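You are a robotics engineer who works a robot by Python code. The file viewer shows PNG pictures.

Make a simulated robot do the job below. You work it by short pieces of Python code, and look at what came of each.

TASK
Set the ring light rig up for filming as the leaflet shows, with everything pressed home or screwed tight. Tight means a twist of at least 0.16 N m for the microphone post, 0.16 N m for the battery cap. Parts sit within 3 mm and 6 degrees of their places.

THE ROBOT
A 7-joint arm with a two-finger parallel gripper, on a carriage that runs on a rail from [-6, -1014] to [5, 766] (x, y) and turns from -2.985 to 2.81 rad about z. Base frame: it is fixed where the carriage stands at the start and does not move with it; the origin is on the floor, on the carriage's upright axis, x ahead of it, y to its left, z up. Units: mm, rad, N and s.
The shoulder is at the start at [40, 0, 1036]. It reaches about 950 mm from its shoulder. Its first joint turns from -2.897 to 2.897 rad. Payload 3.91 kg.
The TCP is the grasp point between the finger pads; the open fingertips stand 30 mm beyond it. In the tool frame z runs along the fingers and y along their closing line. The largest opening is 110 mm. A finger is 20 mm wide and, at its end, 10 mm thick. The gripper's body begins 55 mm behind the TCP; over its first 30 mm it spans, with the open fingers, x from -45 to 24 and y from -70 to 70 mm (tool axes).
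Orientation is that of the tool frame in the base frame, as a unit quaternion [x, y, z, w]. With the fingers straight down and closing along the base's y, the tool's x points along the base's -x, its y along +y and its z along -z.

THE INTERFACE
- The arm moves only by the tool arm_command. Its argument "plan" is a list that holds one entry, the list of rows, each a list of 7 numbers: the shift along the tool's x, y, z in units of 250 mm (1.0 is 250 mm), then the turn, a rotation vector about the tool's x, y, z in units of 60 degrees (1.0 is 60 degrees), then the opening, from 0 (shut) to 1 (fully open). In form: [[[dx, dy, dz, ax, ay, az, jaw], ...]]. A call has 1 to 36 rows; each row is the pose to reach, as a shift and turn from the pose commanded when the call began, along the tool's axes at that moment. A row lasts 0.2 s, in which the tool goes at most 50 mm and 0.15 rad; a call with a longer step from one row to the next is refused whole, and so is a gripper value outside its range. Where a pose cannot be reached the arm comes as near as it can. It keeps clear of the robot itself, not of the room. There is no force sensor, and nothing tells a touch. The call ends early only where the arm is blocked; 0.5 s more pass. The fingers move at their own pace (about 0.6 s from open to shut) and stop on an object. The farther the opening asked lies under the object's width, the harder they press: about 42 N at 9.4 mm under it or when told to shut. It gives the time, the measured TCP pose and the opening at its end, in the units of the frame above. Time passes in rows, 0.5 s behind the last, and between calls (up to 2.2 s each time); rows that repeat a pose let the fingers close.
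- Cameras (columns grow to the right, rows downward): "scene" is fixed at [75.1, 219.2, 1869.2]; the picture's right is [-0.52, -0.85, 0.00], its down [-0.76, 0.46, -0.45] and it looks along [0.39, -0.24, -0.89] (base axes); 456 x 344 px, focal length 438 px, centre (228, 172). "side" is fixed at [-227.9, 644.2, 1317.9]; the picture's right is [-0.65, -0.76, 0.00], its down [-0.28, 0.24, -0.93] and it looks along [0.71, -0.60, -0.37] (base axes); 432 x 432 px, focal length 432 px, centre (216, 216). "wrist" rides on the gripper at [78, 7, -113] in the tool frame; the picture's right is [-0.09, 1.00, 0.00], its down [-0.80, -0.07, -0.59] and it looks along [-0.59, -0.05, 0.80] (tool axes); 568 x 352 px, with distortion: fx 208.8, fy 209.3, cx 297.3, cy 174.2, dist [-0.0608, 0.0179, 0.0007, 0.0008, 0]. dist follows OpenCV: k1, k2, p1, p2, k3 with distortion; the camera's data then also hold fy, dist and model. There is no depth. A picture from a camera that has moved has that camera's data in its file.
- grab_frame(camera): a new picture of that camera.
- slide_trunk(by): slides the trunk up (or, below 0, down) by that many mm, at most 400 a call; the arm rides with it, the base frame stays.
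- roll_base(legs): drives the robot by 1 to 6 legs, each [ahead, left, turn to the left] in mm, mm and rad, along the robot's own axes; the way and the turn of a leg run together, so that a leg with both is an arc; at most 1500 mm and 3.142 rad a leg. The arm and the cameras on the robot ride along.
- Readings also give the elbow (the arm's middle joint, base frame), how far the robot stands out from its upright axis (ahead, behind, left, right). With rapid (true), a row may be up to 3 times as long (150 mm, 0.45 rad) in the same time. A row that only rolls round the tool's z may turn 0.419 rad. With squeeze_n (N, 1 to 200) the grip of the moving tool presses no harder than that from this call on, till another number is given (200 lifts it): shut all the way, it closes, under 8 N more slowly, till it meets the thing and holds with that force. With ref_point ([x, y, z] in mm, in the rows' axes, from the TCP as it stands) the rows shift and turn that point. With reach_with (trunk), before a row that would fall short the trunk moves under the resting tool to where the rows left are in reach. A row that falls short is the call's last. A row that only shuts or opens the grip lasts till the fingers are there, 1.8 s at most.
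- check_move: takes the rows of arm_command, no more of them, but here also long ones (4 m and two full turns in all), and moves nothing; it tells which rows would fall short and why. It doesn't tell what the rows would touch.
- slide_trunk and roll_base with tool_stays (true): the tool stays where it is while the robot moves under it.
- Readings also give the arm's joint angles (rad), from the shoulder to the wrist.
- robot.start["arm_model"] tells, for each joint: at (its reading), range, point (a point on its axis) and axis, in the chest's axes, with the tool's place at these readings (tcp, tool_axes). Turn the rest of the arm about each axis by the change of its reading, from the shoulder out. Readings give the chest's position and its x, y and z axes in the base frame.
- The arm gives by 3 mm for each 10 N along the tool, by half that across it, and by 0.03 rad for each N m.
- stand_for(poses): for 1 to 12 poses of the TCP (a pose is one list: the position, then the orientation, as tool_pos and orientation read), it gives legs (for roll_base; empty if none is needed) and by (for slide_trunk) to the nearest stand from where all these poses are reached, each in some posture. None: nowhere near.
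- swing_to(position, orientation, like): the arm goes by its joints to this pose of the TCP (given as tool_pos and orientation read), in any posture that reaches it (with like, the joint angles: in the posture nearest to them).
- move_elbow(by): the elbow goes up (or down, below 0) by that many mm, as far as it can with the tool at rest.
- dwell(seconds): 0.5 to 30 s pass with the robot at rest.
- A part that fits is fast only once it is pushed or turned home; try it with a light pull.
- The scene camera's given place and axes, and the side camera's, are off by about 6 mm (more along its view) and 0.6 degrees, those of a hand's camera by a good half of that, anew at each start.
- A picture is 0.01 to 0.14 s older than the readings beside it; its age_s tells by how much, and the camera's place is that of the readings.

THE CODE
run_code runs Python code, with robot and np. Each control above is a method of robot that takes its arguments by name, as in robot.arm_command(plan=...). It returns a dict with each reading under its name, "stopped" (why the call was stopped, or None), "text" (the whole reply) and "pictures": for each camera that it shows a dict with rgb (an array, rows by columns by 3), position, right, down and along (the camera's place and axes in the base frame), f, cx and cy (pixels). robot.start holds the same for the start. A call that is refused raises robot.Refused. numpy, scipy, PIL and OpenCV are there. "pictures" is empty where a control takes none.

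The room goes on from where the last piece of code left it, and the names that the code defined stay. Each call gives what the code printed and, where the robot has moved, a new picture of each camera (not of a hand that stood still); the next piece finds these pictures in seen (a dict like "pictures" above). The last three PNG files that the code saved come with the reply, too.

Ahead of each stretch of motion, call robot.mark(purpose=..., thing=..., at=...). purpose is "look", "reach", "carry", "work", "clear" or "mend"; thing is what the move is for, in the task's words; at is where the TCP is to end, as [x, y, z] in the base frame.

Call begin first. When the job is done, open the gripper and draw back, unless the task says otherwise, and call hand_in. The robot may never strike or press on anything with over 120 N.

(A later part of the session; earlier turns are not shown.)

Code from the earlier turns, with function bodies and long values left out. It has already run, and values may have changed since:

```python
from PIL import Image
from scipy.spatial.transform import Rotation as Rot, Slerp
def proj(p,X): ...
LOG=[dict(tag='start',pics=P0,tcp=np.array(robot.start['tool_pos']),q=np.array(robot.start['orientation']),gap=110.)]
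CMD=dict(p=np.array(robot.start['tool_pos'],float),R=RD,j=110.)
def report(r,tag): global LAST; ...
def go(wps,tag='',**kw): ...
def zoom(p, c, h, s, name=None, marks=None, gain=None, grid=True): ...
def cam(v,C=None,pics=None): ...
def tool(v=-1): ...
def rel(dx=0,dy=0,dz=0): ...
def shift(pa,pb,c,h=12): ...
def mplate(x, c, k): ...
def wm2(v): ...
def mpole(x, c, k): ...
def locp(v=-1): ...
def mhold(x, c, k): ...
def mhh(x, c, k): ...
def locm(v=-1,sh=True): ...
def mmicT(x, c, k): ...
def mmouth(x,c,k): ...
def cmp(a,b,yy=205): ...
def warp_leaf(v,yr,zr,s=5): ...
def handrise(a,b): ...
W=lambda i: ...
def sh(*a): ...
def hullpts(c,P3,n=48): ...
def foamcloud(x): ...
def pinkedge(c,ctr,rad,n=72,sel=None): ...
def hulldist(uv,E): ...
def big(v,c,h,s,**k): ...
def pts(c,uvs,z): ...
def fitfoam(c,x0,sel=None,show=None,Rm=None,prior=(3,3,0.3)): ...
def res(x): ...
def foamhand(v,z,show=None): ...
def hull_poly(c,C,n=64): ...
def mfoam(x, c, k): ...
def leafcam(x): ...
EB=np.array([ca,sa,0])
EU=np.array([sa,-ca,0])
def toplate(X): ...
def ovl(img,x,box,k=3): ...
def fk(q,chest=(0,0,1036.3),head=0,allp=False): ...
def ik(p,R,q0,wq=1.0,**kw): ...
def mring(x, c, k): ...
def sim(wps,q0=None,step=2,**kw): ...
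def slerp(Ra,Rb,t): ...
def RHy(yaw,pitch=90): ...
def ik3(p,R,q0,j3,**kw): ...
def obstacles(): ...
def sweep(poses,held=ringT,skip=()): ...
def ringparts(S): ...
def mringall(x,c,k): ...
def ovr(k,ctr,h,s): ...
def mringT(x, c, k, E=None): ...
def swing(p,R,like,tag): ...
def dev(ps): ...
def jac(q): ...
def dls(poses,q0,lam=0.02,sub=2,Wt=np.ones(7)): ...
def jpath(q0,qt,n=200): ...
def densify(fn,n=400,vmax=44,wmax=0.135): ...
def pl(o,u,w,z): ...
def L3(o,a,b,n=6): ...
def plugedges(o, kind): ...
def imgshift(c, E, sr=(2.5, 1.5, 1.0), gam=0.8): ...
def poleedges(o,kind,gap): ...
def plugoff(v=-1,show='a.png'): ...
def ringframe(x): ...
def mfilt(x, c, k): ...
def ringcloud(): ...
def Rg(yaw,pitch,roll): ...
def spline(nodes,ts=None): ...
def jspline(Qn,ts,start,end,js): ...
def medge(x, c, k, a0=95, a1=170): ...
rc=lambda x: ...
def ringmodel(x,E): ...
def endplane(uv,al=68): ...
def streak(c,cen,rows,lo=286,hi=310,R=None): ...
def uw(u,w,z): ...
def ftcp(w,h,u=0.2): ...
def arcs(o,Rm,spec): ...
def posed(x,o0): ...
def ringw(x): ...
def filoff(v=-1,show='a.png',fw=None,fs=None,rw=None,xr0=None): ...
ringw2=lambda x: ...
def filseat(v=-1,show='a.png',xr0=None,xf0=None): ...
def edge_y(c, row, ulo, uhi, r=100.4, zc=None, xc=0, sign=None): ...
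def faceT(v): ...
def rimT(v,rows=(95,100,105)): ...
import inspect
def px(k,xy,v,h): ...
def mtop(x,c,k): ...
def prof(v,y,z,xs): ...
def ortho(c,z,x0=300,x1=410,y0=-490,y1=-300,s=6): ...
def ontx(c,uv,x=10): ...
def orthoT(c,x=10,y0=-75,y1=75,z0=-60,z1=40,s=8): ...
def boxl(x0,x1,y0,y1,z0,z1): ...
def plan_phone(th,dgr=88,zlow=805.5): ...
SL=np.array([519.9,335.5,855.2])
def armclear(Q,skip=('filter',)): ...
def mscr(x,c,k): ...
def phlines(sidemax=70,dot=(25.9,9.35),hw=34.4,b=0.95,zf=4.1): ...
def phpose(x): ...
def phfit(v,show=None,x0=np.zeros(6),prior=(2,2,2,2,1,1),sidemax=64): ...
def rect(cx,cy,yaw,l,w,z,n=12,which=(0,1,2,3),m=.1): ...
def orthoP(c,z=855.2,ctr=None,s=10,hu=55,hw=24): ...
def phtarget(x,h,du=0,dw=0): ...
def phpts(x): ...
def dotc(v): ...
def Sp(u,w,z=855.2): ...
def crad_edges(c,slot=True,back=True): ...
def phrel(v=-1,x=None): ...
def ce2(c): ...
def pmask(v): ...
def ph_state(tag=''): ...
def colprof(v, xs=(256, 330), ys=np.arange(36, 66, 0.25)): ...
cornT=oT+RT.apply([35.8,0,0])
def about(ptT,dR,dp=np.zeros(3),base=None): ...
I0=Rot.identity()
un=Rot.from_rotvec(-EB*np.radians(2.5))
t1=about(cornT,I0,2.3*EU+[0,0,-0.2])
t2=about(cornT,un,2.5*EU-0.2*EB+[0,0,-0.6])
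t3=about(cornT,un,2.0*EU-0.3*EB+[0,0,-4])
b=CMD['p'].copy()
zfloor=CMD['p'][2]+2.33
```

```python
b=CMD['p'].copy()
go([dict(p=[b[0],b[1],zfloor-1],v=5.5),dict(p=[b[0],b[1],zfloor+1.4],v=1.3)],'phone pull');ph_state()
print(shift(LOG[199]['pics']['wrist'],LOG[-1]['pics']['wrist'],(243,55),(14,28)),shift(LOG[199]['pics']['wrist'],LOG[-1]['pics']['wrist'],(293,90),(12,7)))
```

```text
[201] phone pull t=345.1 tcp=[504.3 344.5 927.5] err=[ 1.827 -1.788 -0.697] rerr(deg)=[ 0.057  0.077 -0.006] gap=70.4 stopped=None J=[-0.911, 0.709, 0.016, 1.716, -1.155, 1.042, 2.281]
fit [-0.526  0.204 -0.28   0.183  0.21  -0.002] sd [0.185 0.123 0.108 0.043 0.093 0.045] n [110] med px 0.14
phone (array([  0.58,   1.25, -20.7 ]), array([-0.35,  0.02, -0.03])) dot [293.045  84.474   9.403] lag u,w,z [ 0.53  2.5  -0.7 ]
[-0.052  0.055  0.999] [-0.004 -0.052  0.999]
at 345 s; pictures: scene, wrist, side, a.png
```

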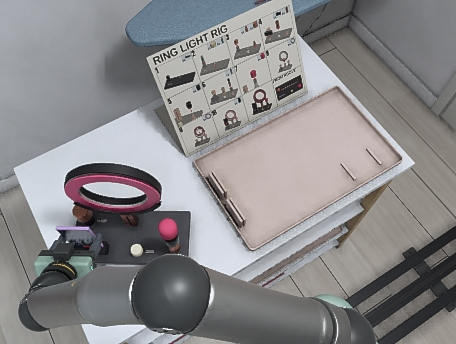

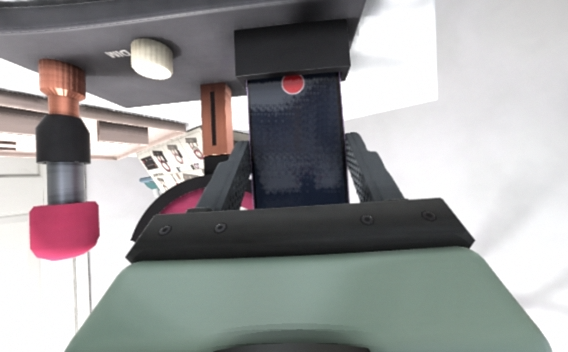

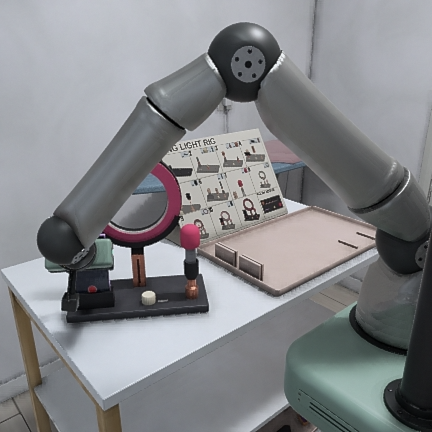

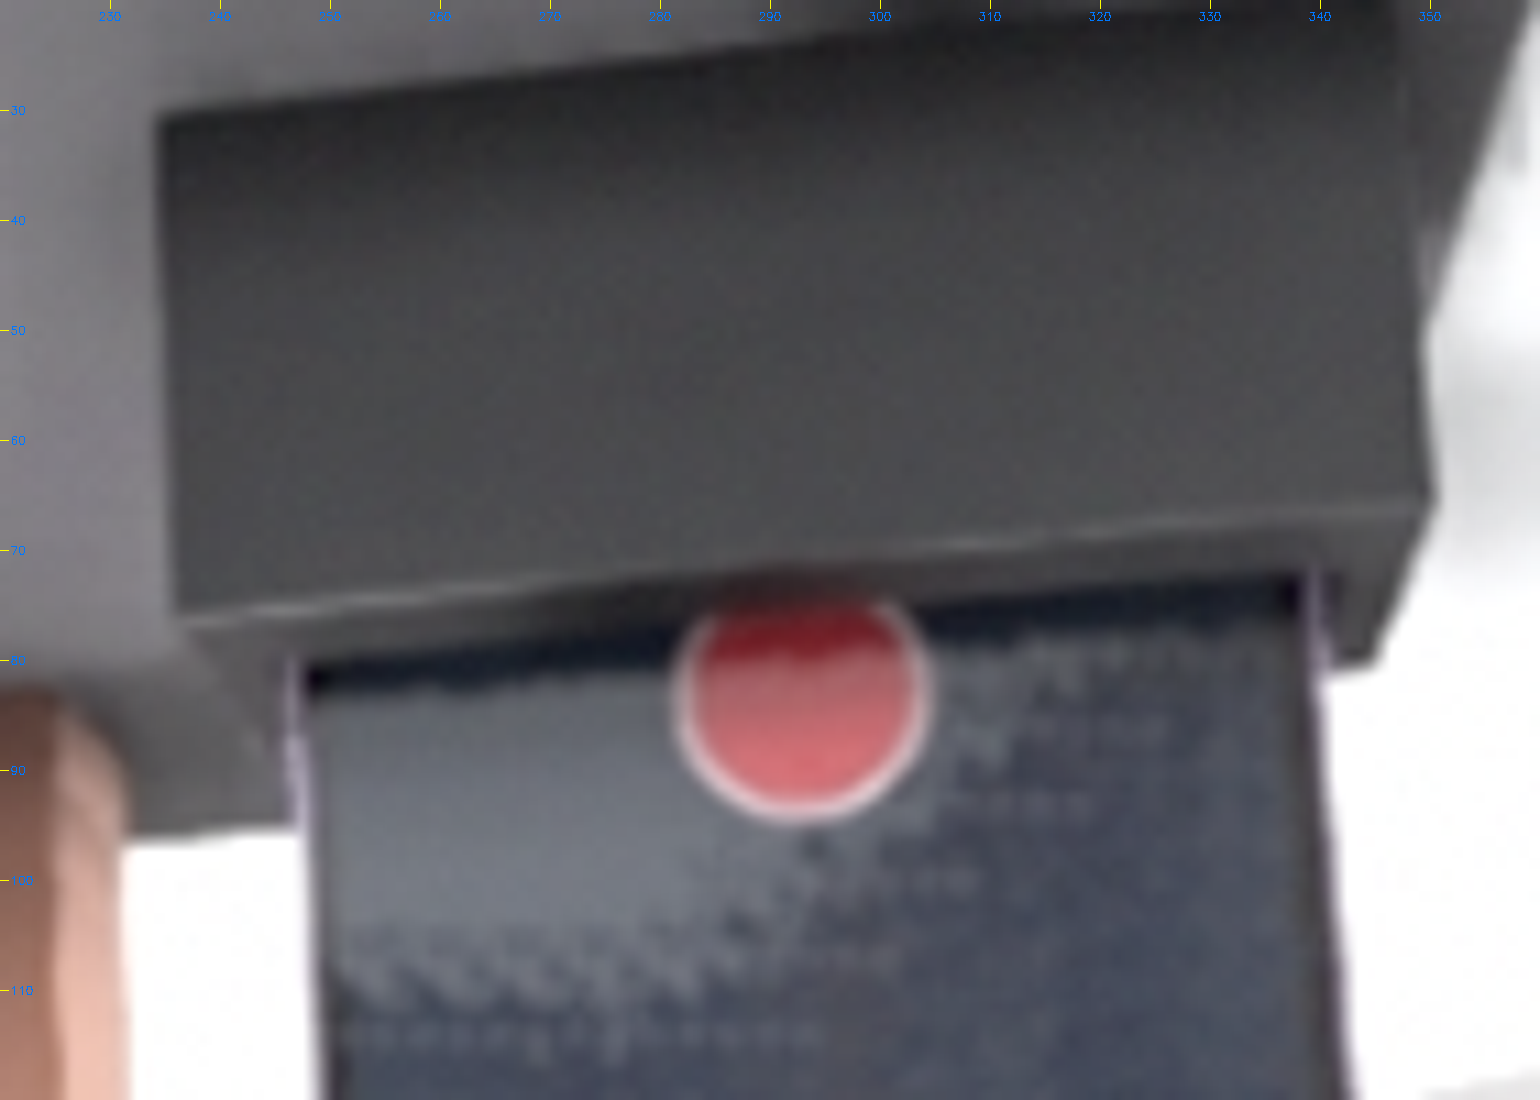

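```python
go([dict(p=rel(dz=0.8),v=1)],'phone pull2');ph_state()
print(shift(LOG[199]['pics']['wrist'],LOG[-1]['pics']['wrist'],(243,55),(14,28)),shift(LOG[199]['pics']['wrist'],LOG[-1]['pics']['wrist'],(293,90),(12,7)))
```

```text
[202] phone pull2 t=345.8 tcp=[501.7 346.  927.5] err=[-0.773 -0.288 -1.497] rerr(deg)=[ 0.015 -0.07  -0.021] gap=70.4 stopped=None J=[-0.913, 0.707, 0.016, 1.717, -1.155, 1.044, 2.283]
fit [ 1.423 -0.769 -0.238  0.139  0.055  0.087] sd [0.204 0.139 0.109 0.041 0.077 0.072] n [110] med px 0.11
phone (array([  0.45,   1.13, -19.65]), array([-0.13,  0.06, -0.07])) dot [292.991  84.004   9.728] lag u,w,z [ 0.66 -0.5  -1.5 ]
[-0.266 -1.201  0.997] [-0.048 -0.138  0.988]
at 346 s; pictures: scene, wrist, side, a.png
```

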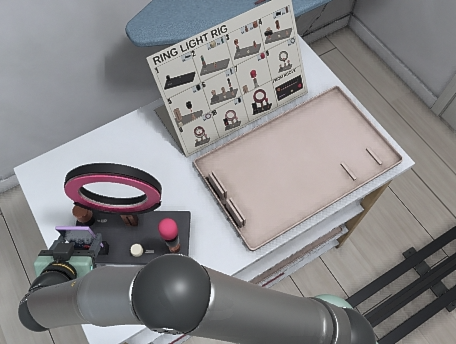

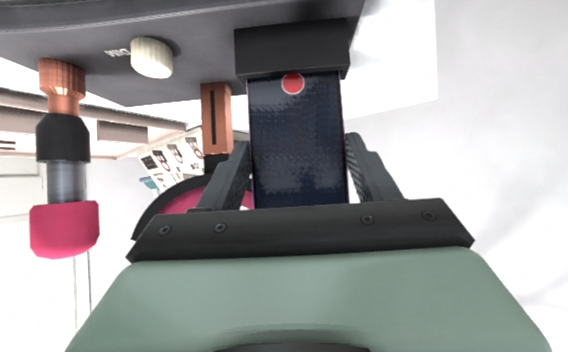

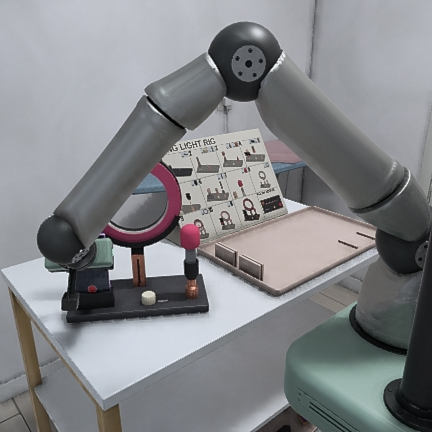

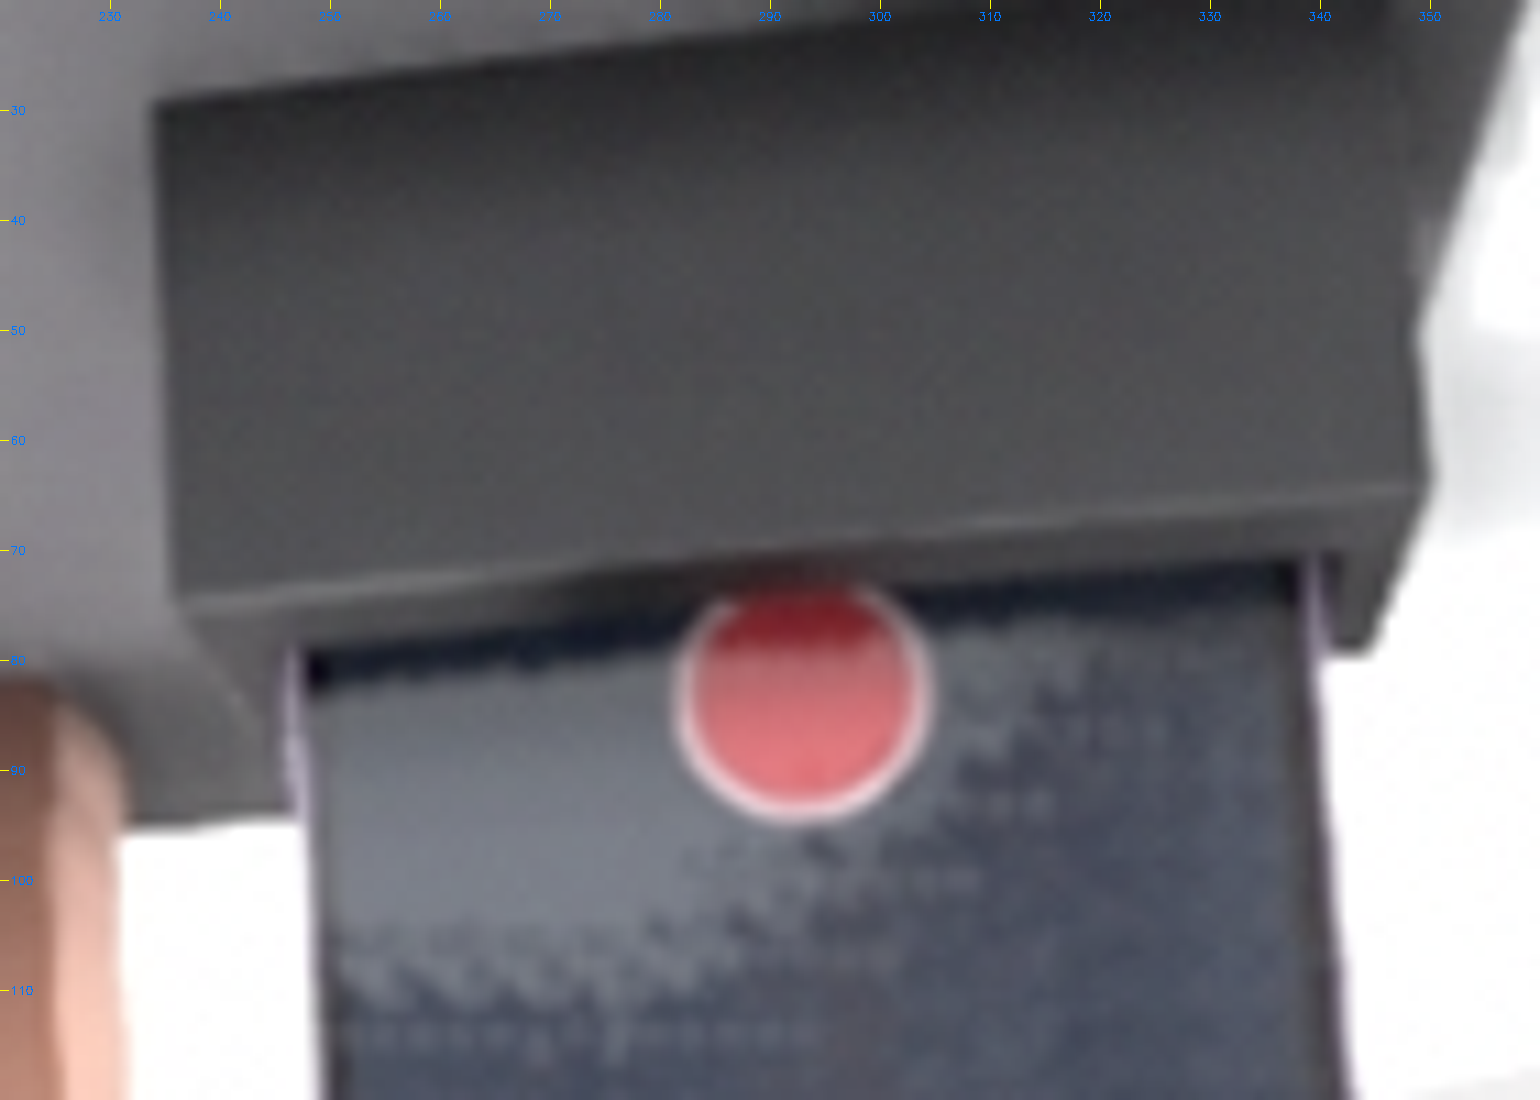

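```python
print(LOG[150].keys())
def row(i):
    L=LOG[i];s=f"{i} {L.get('tag'):22s}"
    for k in L:
        if k in('pics','tag','tp'): continue
        v=L[k]
        if isinstance(v,Rot): continue
        if isinstance(v,dict): v={a:(np.round(b,1) if not isinstance(b,Rot) else '') for a,b in v.items()}
        s+=f" {k}={np.round(v,2) if isinstance(v,(np.ndarray,float,list)) else v}"
    return s
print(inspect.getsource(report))
for i in list(range(1,42)): print(row(i)[:230])
```

```text
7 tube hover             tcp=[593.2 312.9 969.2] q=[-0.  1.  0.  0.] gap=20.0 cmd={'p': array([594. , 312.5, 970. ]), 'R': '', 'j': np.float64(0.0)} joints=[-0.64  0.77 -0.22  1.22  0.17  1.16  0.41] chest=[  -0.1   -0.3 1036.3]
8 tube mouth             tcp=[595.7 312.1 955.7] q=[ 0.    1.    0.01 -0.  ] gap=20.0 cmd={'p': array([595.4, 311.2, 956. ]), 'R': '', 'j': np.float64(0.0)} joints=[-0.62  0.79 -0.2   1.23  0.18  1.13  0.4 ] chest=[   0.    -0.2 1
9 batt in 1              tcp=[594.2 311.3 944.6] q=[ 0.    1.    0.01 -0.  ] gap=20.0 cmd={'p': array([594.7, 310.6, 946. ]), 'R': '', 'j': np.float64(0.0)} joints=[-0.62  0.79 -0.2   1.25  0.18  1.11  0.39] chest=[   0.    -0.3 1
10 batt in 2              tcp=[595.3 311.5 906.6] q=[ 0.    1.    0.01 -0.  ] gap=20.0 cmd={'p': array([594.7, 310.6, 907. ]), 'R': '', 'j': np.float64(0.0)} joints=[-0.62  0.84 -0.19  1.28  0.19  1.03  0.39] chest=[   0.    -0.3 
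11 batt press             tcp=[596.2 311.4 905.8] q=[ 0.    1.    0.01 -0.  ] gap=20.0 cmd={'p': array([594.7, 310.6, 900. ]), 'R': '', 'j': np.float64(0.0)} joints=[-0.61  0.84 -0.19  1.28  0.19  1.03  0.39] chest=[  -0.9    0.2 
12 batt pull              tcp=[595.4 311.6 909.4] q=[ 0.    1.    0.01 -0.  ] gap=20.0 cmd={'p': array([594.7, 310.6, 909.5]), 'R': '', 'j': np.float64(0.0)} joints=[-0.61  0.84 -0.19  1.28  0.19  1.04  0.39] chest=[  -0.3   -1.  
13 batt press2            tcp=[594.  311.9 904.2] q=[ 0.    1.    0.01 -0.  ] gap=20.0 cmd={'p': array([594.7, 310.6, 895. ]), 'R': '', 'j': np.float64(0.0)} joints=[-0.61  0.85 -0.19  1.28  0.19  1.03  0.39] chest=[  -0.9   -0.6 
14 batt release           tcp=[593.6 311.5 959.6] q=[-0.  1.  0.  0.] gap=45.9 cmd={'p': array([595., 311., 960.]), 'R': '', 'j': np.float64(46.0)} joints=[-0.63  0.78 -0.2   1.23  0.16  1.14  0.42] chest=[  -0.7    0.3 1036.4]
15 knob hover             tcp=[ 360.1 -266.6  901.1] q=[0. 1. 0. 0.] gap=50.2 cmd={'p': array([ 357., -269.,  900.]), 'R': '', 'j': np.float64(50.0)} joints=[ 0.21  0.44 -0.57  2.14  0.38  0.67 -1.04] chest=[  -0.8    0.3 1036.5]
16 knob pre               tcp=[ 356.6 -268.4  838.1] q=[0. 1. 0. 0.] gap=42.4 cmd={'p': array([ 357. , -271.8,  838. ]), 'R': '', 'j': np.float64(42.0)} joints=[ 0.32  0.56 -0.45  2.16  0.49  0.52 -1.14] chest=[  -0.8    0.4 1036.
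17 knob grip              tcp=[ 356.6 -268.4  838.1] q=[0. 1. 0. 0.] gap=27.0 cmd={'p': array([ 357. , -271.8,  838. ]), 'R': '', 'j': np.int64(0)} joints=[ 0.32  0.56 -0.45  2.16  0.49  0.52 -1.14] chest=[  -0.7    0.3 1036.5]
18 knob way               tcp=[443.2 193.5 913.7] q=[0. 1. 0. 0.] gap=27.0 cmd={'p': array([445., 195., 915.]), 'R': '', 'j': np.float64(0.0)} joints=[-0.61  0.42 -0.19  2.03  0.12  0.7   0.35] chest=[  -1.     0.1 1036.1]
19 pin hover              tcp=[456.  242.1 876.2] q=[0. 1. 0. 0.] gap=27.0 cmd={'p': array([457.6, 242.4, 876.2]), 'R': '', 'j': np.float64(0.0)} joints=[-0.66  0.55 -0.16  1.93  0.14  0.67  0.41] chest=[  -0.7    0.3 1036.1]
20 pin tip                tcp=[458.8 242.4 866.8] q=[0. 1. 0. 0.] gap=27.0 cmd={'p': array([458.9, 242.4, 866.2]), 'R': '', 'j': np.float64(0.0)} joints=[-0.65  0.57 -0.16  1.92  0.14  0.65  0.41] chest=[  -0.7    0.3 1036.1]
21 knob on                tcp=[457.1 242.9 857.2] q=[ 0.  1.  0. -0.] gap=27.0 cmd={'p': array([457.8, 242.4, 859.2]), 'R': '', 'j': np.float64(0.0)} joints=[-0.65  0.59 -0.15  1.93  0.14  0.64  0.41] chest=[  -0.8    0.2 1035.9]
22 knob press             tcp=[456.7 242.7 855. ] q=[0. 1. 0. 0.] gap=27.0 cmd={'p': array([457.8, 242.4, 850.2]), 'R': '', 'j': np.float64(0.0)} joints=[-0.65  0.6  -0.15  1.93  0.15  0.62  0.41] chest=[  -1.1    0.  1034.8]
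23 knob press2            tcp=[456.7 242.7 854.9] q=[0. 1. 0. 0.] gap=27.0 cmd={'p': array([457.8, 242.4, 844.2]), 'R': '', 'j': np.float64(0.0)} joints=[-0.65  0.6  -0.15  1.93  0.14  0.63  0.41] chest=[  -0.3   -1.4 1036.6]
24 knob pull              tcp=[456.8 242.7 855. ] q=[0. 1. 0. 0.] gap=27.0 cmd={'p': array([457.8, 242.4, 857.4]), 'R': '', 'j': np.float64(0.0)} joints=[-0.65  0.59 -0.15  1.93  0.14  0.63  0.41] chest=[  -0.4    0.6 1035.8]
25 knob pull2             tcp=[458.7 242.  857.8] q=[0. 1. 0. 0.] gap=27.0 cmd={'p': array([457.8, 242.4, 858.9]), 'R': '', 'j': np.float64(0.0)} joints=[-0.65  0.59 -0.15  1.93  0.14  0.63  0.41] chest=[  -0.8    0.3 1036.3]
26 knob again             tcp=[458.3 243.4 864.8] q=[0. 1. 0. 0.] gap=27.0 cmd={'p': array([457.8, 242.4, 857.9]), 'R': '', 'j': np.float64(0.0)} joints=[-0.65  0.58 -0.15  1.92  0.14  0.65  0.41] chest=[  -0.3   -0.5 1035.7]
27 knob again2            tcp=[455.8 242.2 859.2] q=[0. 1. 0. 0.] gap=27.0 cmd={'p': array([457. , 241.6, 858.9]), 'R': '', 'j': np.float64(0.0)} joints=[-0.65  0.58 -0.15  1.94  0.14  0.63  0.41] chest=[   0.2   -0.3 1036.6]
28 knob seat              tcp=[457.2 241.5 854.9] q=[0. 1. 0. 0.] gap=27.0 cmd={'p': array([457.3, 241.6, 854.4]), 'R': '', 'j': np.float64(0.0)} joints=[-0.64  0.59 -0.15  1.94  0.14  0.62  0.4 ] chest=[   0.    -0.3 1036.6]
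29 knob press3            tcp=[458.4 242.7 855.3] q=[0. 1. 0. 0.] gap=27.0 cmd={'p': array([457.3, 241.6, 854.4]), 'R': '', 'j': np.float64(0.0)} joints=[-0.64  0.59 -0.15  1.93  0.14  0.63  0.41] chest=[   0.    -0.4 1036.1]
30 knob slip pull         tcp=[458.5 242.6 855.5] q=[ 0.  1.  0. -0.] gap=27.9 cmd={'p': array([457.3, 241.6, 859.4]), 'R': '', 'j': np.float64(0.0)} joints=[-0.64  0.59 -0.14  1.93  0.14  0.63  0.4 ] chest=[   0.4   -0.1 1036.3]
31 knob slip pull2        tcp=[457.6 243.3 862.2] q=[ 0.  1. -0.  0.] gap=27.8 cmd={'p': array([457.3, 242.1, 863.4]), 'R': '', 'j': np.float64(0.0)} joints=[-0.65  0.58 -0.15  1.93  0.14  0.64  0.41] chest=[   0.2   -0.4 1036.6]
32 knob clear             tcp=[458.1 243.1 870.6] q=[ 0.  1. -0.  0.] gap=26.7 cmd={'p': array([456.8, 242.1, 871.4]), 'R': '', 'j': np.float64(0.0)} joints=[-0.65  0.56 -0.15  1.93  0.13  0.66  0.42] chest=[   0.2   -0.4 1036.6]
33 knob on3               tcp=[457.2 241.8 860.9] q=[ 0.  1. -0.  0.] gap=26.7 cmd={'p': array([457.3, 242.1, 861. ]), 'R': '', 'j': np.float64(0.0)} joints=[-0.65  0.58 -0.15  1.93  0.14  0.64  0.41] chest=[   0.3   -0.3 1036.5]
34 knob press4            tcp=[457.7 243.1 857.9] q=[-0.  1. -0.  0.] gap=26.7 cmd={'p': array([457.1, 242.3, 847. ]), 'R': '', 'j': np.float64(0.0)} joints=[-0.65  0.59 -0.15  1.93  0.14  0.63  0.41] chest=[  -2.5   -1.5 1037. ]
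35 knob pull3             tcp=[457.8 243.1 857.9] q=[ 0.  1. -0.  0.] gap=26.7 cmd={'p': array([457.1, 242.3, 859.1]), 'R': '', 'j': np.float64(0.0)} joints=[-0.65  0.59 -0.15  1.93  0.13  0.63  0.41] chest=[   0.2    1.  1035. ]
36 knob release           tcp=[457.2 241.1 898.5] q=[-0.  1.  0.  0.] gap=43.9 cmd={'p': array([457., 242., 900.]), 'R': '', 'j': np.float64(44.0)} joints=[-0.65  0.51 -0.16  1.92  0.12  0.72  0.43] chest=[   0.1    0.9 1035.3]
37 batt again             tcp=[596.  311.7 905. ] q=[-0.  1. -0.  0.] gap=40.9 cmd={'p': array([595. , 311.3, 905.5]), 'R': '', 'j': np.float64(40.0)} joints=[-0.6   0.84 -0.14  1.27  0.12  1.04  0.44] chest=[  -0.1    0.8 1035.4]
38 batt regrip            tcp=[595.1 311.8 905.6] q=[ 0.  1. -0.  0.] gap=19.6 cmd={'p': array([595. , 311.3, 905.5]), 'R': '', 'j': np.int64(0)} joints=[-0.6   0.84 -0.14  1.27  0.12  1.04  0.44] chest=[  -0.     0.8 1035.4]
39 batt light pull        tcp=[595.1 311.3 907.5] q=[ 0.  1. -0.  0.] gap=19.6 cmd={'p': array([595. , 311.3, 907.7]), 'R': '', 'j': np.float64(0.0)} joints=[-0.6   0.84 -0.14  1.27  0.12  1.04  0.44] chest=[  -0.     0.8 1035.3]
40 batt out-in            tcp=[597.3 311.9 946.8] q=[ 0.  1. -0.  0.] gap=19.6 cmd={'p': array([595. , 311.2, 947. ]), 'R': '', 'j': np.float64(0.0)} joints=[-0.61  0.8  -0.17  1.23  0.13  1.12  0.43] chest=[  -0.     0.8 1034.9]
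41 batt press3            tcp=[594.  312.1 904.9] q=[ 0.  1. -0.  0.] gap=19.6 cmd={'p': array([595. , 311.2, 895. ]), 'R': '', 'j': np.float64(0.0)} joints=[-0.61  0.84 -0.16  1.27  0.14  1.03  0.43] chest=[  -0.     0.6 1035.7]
at 346 s; pictures: none, as the robot has not moved
```

```python
def row(i):
    L=LOG[i];e=np.array(L['tcp'])-L['cmd']['p'];re=(Rot.from_quat(L['q'])*L['cmd']['R'].inv()).as_rotvec(degrees=True)
    return f"{i} {L['tag']:18s} cmdz={L['cmd']['p'][2]:.1f} z={L['tcp'][2]:.1f} err={np.round(e,1)} re={np.round(re,2)} gap={L['gap']}"
for i in list(range(39,44))+list(range(108,177)): print(row(i))
```

```text
39 batt light pull    cmdz=907.7 z=907.5 err=[ 0.1  0.  -0.2] re=[-0.11 -0.11 -0.  ] gap=19.6
40 batt out-in        cmdz=947.0 z=946.8 err=[ 2.3  0.7 -0.2] re=[-0.11 -0.11 -0.  ] gap=19.6
41 batt press3        cmdz=895.0 z=904.9 err=[-1.   0.9  9.9] re=[-0.11 -0.34 -0.  ] gap=19.6
42 batt light pull2   cmdz=907.2 z=905.1 err=[-0.9  1.  -2.1] re=[-0.23 -0.34  0.11] gap=19.6
43 batt release2      cmdz=960.0 z=959.4 err=[ 1.5 -0.9 -0.6] re=[ 0.11  0.11 -0.11] gap=41.7
108 rail hover         cmdz=925.0 z=926.7 err=[1.6 0.2 1.7] re=[-0.13  0.39  0.01] gap=82.6
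109 rail tip           cmdz=869.9 z=868.8 err=[-0.1 -0.3 -1.1] re=[-0.13  0.39 -0.29] gap=82.6
110 rail on            cmdz=863.4 z=865.2 err=[0.1 0.8 1.8] re=[-0.06 -0.22 -0.2 ] gap=82.6
111 rail on2           cmdz=859.4 z=858.4 err=[ 0.5 -0.8 -1. ] re=[0.   0.   0.05] gap=82.6
112 cradle press       cmdz=847.7 z=858.0 err=[ 1.4  0.6 10.3] re=[-0.14 -0.08  0.05] gap=82.6
113 cradle pull        cmdz=859.9 z=858.0 err=[ 1.4  0.7 -1.9] re=[-0.22  0.06  0.05] gap=82.6
114 cradle release     cmdz=930.0 z=928.4 err=[ 0.8  0.8 -1.6] re=[-0.22  0.06  0.05] gap=97.8
115 pole hover         cmdz=945.0 z=943.9 err=[ 0.9  0.9 -1.1] re=[-0.05 -0.16 -0.06] gap=44.6
116 pole pre           cmdz=882.5 z=879.5 err=[-0.5 -0.3 -3. ] re=[-0.05 -0.16  0.24] gap=44.6
117 pole grip          cmdz=882.5 z=880.8 err=[ 0.2  0.9 -1.7] re=[-0.05 -0.16  0.24] gap=27.7
118 tab hover          cmdz=974.7 z=973.5 err=[ 2.  -1.9 -1.2] re=[ 0.03  0.11 -0.33] gap=27.7
119 tab tip            cmdz=917.6 z=918.3 err=[-1.  -0.4  0.7] re=[ 0.03  0.11 -0.19] gap=27.7
120 tab on             cmdz=909.1 z=908.4 err=[ 0.2  0.4 -0.7] re=[ 0.03  0.11 -0.19] gap=27.7
121 tab down           cmdz=897.3 z=897.7 err=[0.5 0.1 0.4] re=[ 0.03  0.11 -0.19] gap=27.7
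122 pole press         cmdz=885.7 z=896.4 err=[-1.  -0.8 10.7] re=[ 0.03  0.11 -0.19] gap=27.7
123 pole pull          cmdz=897.9 z=896.4 err=[-1.  -0.7 -1.5] re=[ 0.03  0.11 -0.19] gap=27.7
124 pole release       cmdz=959.9 z=960.1 err=[0.4 0.5 0.2] re=[ 0.    0.   -0.33] gap=45.5
125 holder hover       cmdz=925.0 z=925.4 err=[ 0.1 -0.9  0.4] re=[ 0.    0.11 -0.11] gap=47.9
126 holder pre         cmdz=850.0 z=849.2 err=[-0.7  1.2 -0.8] re=[-0.11  0.11 -0.11] gap=47.9
127 holder grip        cmdz=850.0 z=849.8 err=[-0.9  0.7 -0.2] re=[-0.11  0.11 -0.11] gap=30.2
128 pin2 hover         cmdz=975.0 z=972.9 err=[ 0.9 -1.7 -2.1] re=[-0.11  0.11 -0.11] gap=30.2
129 pin2 tip           cmdz=923.1 z=920.9 err=[-0.3 -0.8 -2.2] re=[-0.11  0.11 -0.11] gap=30.2
130 pin2 on            cmdz=916.6 z=916.9 err=[ 0.4 -0.2  0.3] re=[-0.11  0.11 -0.11] gap=30.2
131 pin2 down          cmdz=910.1 z=911.3 err=[1.1 0.5 1.2] re=[-0.11  0.11  0.  ] gap=30.2
132 holder press       cmdz=900.1 z=910.1 err=[-0.2  0.7 10. ] re=[-0.11  0.11  0.  ] gap=30.2
133 holder pull        cmdz=912.8 z=910.2 err=[-0.2  0.7 -2.6] re=[-0.23  0.23  0.  ] gap=30.2
134 holder release     cmdz=911.3 z=912.2 err=[0.4 1.1 0.9] re=[-0.11  0.11  0.  ] gap=48.5
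135 mic hover          cmdz=942.0 z=940.2 err=[-1.1  1.6 -1.8] re=[ 0.11 -0.34  0.11] gap=42.6
136 mic pre            cmdz=886.0 z=885.3 err=[-2.2  0.1 -0.7] re=[ 0.11 -0.34  0.11] gap=42.6
137 mic grip           cmdz=886.0 z=885.2 err=[-1.5 -0.3 -0.8] re=[ 0.11 -0.34  0.11] gap=20.7
138 mic over holder    cmdz=1005.3 z=1002.4 err=[-1.4  0.5 -2.9] re=[0.11 0.11 0.11] gap=20.7
139 mic mouth          cmdz=988.8 z=986.5 err=[-0.1  0.3 -2.3] re=[0.23 0.11 0.11] gap=20.7
140 mic in             cmdz=979.8 z=979.4 err=[ 1.6  0.1 -0.4] re=[0.23 0.11 0.11] gap=20.7
141 mic down           cmdz=959.8 z=961.7 err=[ 0.6 -0.8  1.9] re=[ 0.23 -0.11  0.11] gap=20.7
142 mic press          cmdz=949.5 z=961.5 err=[ 0.3 -0.5 12. ] re=[0.   0.23 0.11] gap=20.7
143 mic pull           cmdz=963.2 z=960.9 err=[-0.6 -0.9 -2.3] re=[0.23 0.11 0.23] gap=20.7
144 mic pull2          cmdz=964.4 z=964.5 err=[ 0.6 -1.   0.1] re=[0.23 0.   0.23] gap=20.7
145 mic clear          cmdz=991.5 z=990.6 err=[ 1.9 -1.2 -0.9] re=[0.23 0.   0.23] gap=20.7
146 mic in2            cmdz=979.5 z=980.5 err=[-0.  -0.5  1. ] re=[0.23 0.   0.23] gap=20.7
147 mic down2          cmdz=962.5 z=959.9 err=[ 1.5  0.9 -2.6] re=[0.23 0.11 0.23] gap=20.7
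148 mic press2         cmdz=950.5 z=960.5 err=[ 0.8 -1.  10. ] re=[0.23 0.   0.23] gap=20.7
149 mic pull3          cmdz=963.1 z=962.5 err=[ 0.3  1.1 -0.6] re=[0.23 0.   0.23] gap=20.7
150 mic out-in         cmdz=980.0 z=980.4 err=[0.  1.2 0.4] re=[ 0.11 -0.23  0.23] gap=20.7
151 mic press3         cmdz=955.0 z=961.1 err=[0.9 0.3 6.1] re=[ 0.46 -0.23  0.11] gap=20.7
152 mic pull4          cmdz=962.1 z=961.8 err=[ 0.6  0.1 -0.3] re=[0.11 0.   0.11] gap=20.7
153 mic pull5          cmdz=962.6 z=961.6 err=[ 1.   1.1 -1. ] re=[ 0.   -0.23  0.11] gap=20.7
154 mic press4         cmdz=949.5 z=960.2 err=[ 1.2  1.  10.7] re=[ 0.   -0.34  0.11] gap=20.7
155 mic release        cmdz=960.2 z=959.5 err=[ 0.8  1.  -0.7] re=[ 0.   -0.23  0.11] gap=44.1
156 foam hover         cmdz=900.0 z=898.7 err=[-1.  -0.8 -1.3] re=[ 0.    0.   -0.29] gap=55.0
157 foam pre           cmdz=840.5 z=838.5 err=[-0.1  1.2 -2. ] re=[ 0.14 -0.09 -0.29] gap=55.0
158 foam grip          cmdz=840.5 z=840.7 err=[0.4 1.2 0.2] re=[ 0.02 -0.11 -0.04] gap=37.7
159 foam over mic      cmdz=1041.7 z=1040.8 err=[ 2.1  1.6 -0.9] re=[0.11 0.11 0.  ] gap=37.6
160 foam mouth         cmdz=1007.4 z=1007.6 err=[1.4 0.3 0.2] re=[0.11 0.11 0.  ] gap=37.6
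161 foam on            cmdz=996.4 z=996.7 err=[-0.2  0.   0.3] re=[0.11 0.11 0.  ] gap=37.6
162 foam down          cmdz=975.4 z=975.6 err=[0.4 0.4 0.2] re=[0.11 0.   0.  ] gap=37.6
163 foam press         cmdz=963.4 z=974.6 err=[-0.1 -0.6 11.2] re=[0.11 0.   0.  ] gap=37.6
164 foam release       cmdz=974.0 z=972.6 err=[ 0.2  0.5 -1.4] re=[0.11 0.11 0.  ] gap=60.3
165 ring hover         cmdz=887.7 z=888.3 err=[0.6 0.3 0.6] re=[ 0.16 -0.   -0.01] gap=48.1
166 ring pre           cmdz=837.0 z=836.8 err=[ 3.2 -1.2 -0.2] re=[ 0.16 -0.   -0.31] gap=48.1
167 ring grip          cmdz=836.7 z=836.4 err=[ 1.1 -1.6 -0.3] re=[ 0.08 -0.08 -0.31] gap=30.1
168 ring up            cmdz=1190.0 z=1190.4 err=[-2.5 -0.7  0.4] re=[-0.32 -0.16 -0.31] gap=30.0
169 ring hover2        cmdz=1152.6 z=1152.8 err=[ 1.7 -0.4  0.2] re=[0.06 0.22 0.1 ] gap=30.0
170 plug mouth         cmdz=1131.3 z=1131.9 err=[1.3 0.2 0.6] re=[0.06 0.22 0.1 ] gap=30.0
171 plug in            cmdz=1122.3 z=1121.1 err=[ 1.3 -0.2 -1.2] re=[-0.18 -0.01  0.25] gap=30.0
172 ring press         cmdz=1101.6 z=1109.7 err=[-0.6 -1.4  8.1] re=[ 0.38 -0.53  0.14] gap=30.0
173 ring pull          cmdz=1111.9 z=1109.6 err=[-0.7 -1.9 -2.3] re=[ 0.27 -0.32  0.07] gap=30.0
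174 ring release       cmdz=1109.9 z=1109.4 err=[ 1.  -0.4 -0.5] re=[-0.28 -0.16 -0.04] gap=48.1
175 filter hover       cmdz=1048.0 z=1047.2 err=[ 0.9 -1.8 -0.8] re=[-0.11 -0.34 -0.11] gap=19.8
176 filter pre         cmdz=1022.0 z=1021.4 err=[ 1.  -1.2 -0.6] re=[-0.   -0.34 -0.01] gap=19.8
at 346 s; pictures: none, as the robot has not moved
```

```python
Image.fromarray(np.hstack([zoom(cam(142),(284,110),(200,110),4),])).save('a.png')
cD=cam('D');print(proj(cD,[417,159.5,940]),proj(cD,[417,159.5,985]))
for i in range(141,156):
    try:
        s=shift(LOG[142]['pics']['side'],LOG[i]['pics']['side'],proj(cD,[417,159.5,1050]),(16,26))
        print(i,LOG[i]['tag'],'cmd',round(LOG[i]['cmd']['p'][2],2),'hand shift px',s.round(2),'rise mm',round(-s[1]/(proj(cD,[417,159.5,1000])[1]-proj(cD,[417,159.5,1001])[1]),2))
    except Exception as e: print(i,'x',str(e)[:40])
```

```text
[190.175 245.585] [189.611 225.447]
141 mic down cmd 959.85 hand shift px [ 0.56 -0.18  0.99] rise mm 0.39
142 mic press cmd 949.55 hand shift px [0. 0. 1.] rise mm -0.0
143 mic pull cmd 963.2 hand shift px [ 0.18 -0.52  0.99] rise mm 1.13
144 mic pull2 cmd 964.4 hand shift px [ 0.2  -1.46  0.99] rise mm 3.16
145 mic clear cmd 991.5 hand shift px [ -0.12 -14.91   0.96] rise mm 32.29
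146 mic in2 cmd 979.5 hand shift px [ 0.05 -9.29  0.92] rise mm 20.12
147 mic down2 cmd 962.5 hand shift px [ 0.17 -0.39  0.99] rise mm 0.84
148 mic press2 cmd 950.5 hand shift px [ 0.17 -0.02  1.  ] rise mm 0.04
149 mic pull3 cmd 963.1 hand shift px [ 0.15 -0.94  0.99] rise mm 2.02
150 mic out-in cmd 980.0 hand shift px [ 0.24 -9.67  0.93] rise mm 20.93
151 mic press3 cmd 955.0 hand shift px [ 0.59 -0.01  0.99] rise mm 0.01
152 mic pull4 cmd 962.1 hand shift px [ 0.23 -0.05  0.99] rise mm 0.12
153 mic pull5 cmd 962.65 hand shift px [ 0.17 -0.51  0.99] rise mm 1.1
154 mic press4 cmd 949.5 hand shift px [0.01 0.41 0.99] rise mm -0.89
155 x 'side'
at 346 s; pictures: a.png
```

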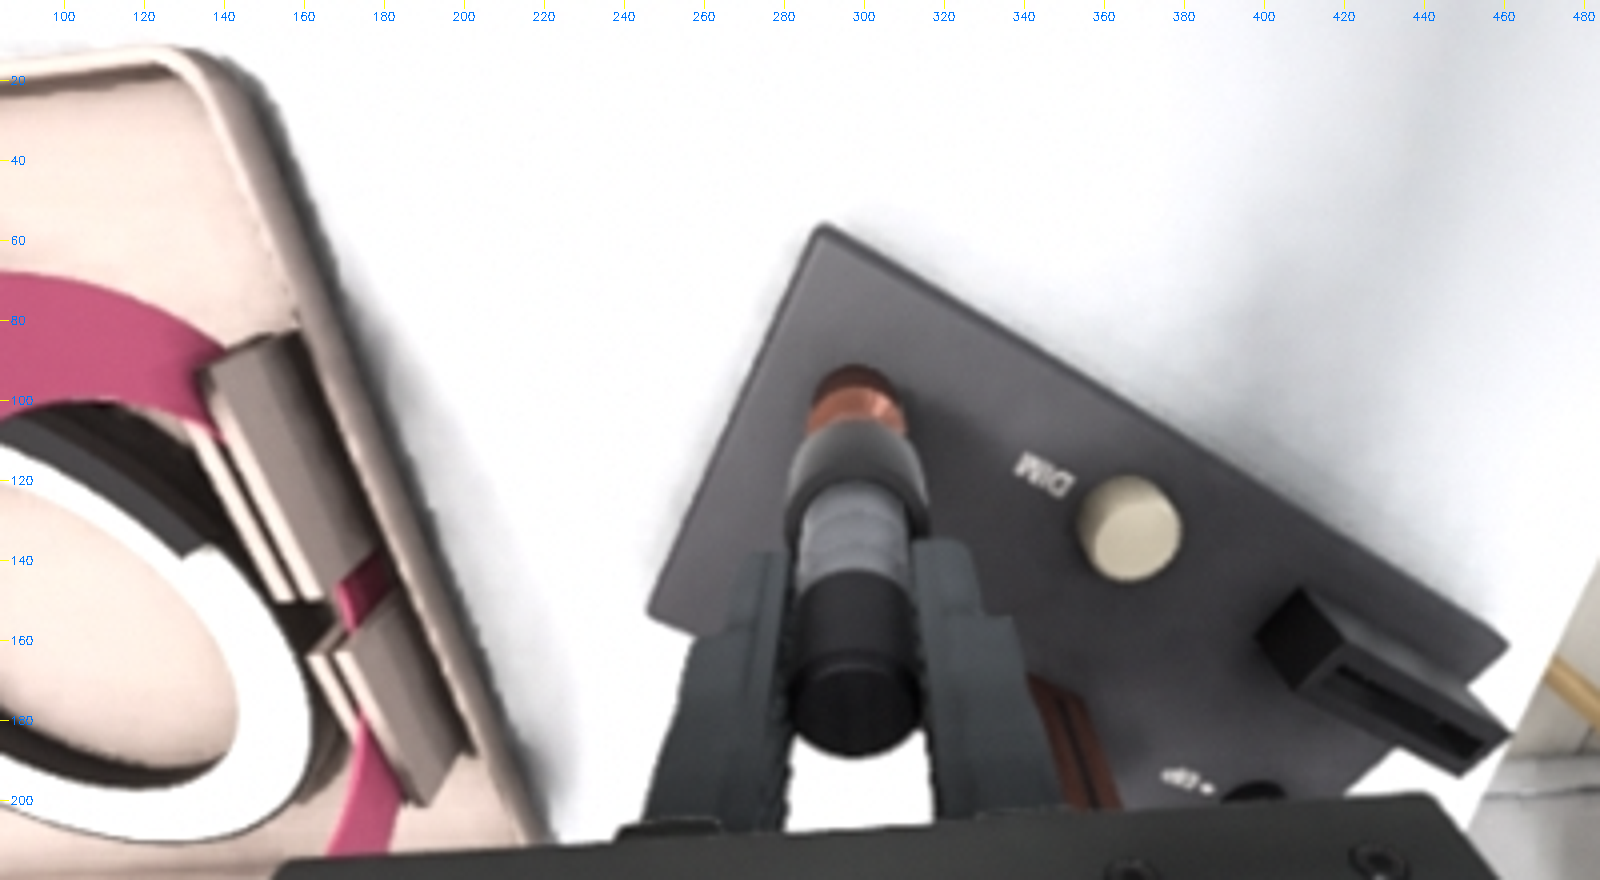

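```python
B202=dict(CMD)
t1=dict(p=rel(dz=19.5),R=CMD['R'])
t2=about(cornT,Rot.from_rotvec(EB*np.radians(2.0)),-1.2*EU+[0,0,22.6])
robot.mark(purpose='mend',thing='phone',at=list(map(float,t2['p'])))
go([dict(t1,v=6.5,b=1),dict(t2,v=3,w=0.02)],'phone clear');ph_state()
pt,Rt=tool();d=pt+Rt.apply(cornT)-SL;print('corner',d@EU,d@EB,d[2])
```

```text
[203] phone clear t=347.3 tcp=[502.4 344.6 951.8] err=[ 1.022  0.032 -0.992] rerr(deg)=[0.043 0.291 0.141] gap=70.4 stopped=None J=[-0.909, 0.654, 0.017, 1.73, -1.147, 1.04, 2.271]
fit [ 0.303 -0.037  0.79  -0.018  0.041  0.007] sd [0.171 0.106 0.107 0.028 0.055 0.038] n [135] med px 0.11
phone (array([-1.8 , -0.05,  4.24]), array([-0.38,  0.14, -1.82])) dot [293.086  83.268  10.216] lag u,w,z [-0.58  0.84 -0.99]
corner 33.98162607235254 0.03976327226885445 3.0984591851778305
at 347 s; pictures: scene, wrist, side, a.png
```

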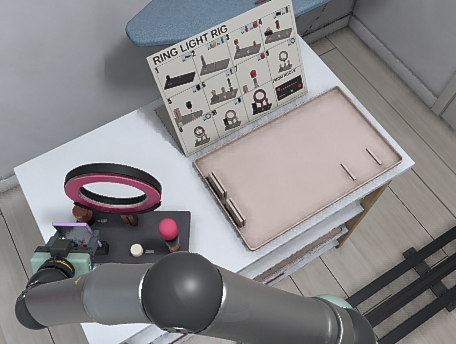

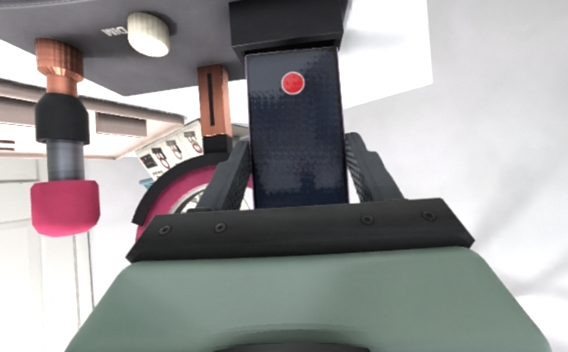

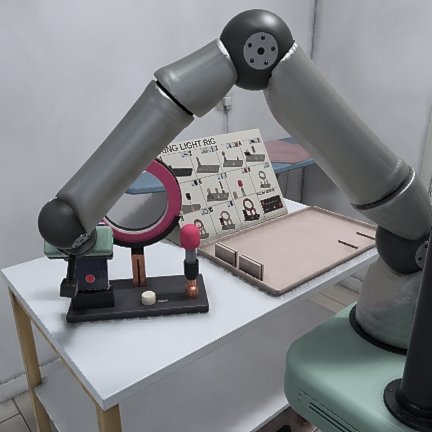

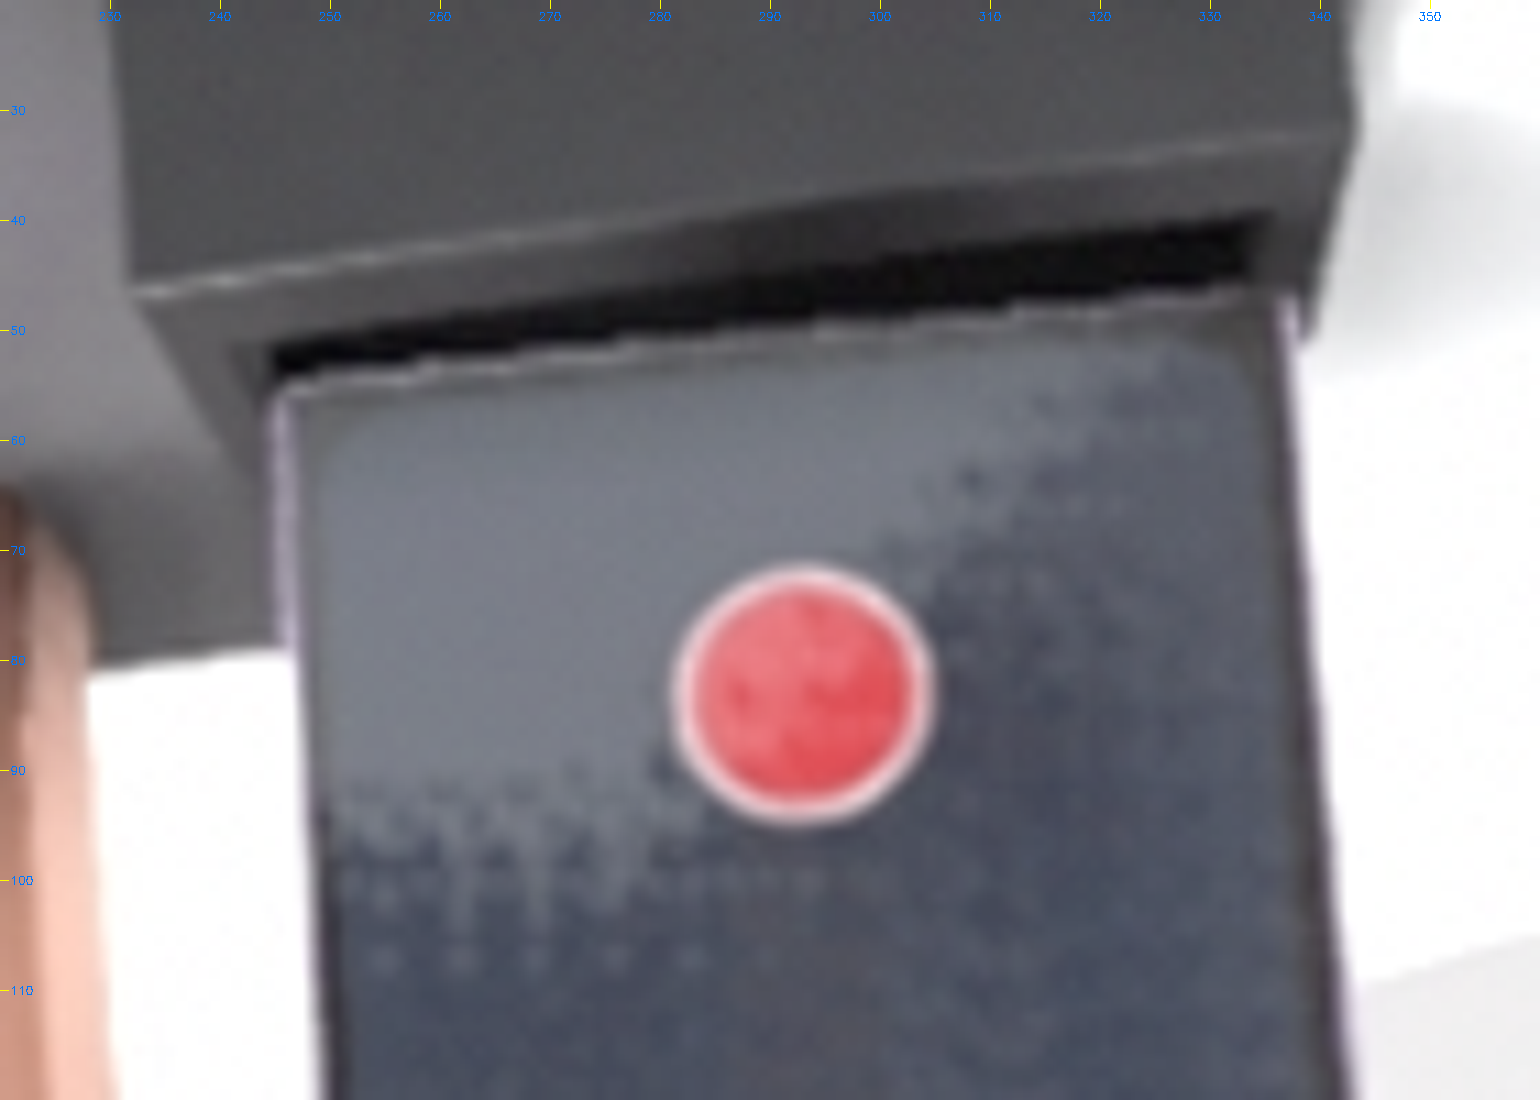

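```python
b=CMD['p'].copy()
go([dict(p=b+0.9*EB+0.4*EU+[0,0,-3.0],v=3,b=0.5),dict(p=b+1.5*EB+0.6*EU+[0,0,-5.2],v=1.2)],'phone corner2');ph_state()
pt,Rt=tool();d=pt+Rt.apply(cornT)-SL;print('corner',d@EU,d@EB,d[2])
```

```text
[204] phone corner2 t=348.3 tcp=[502.8 342.8 946. ] err=[ 0.479 -0.456 -1.592] rerr(deg)=[0.043 0.291 0.141] gap=70.4 stopped=None J=[-0.909, 0.66, 0.014, 1.74, -1.154, 1.031, 2.283]
fit [ 0.174 -0.689  0.982  0.15   0.329 -0.009] sd [0.182 0.126 0.134 0.044 0.076 0.043] n [111] med px 0.11
phone (array([ 0.43,  2.01, -0.74]), array([-0.62,  0.13, -1.79])) dot [293.075  83.268  10.235] lag u,w,z [ 0.13  0.65 -1.59]
corner 36.21521151921335 2.087233055945573 -1.8550587800078802
at 348 s; pictures: scene, wrist, side, a.png
```

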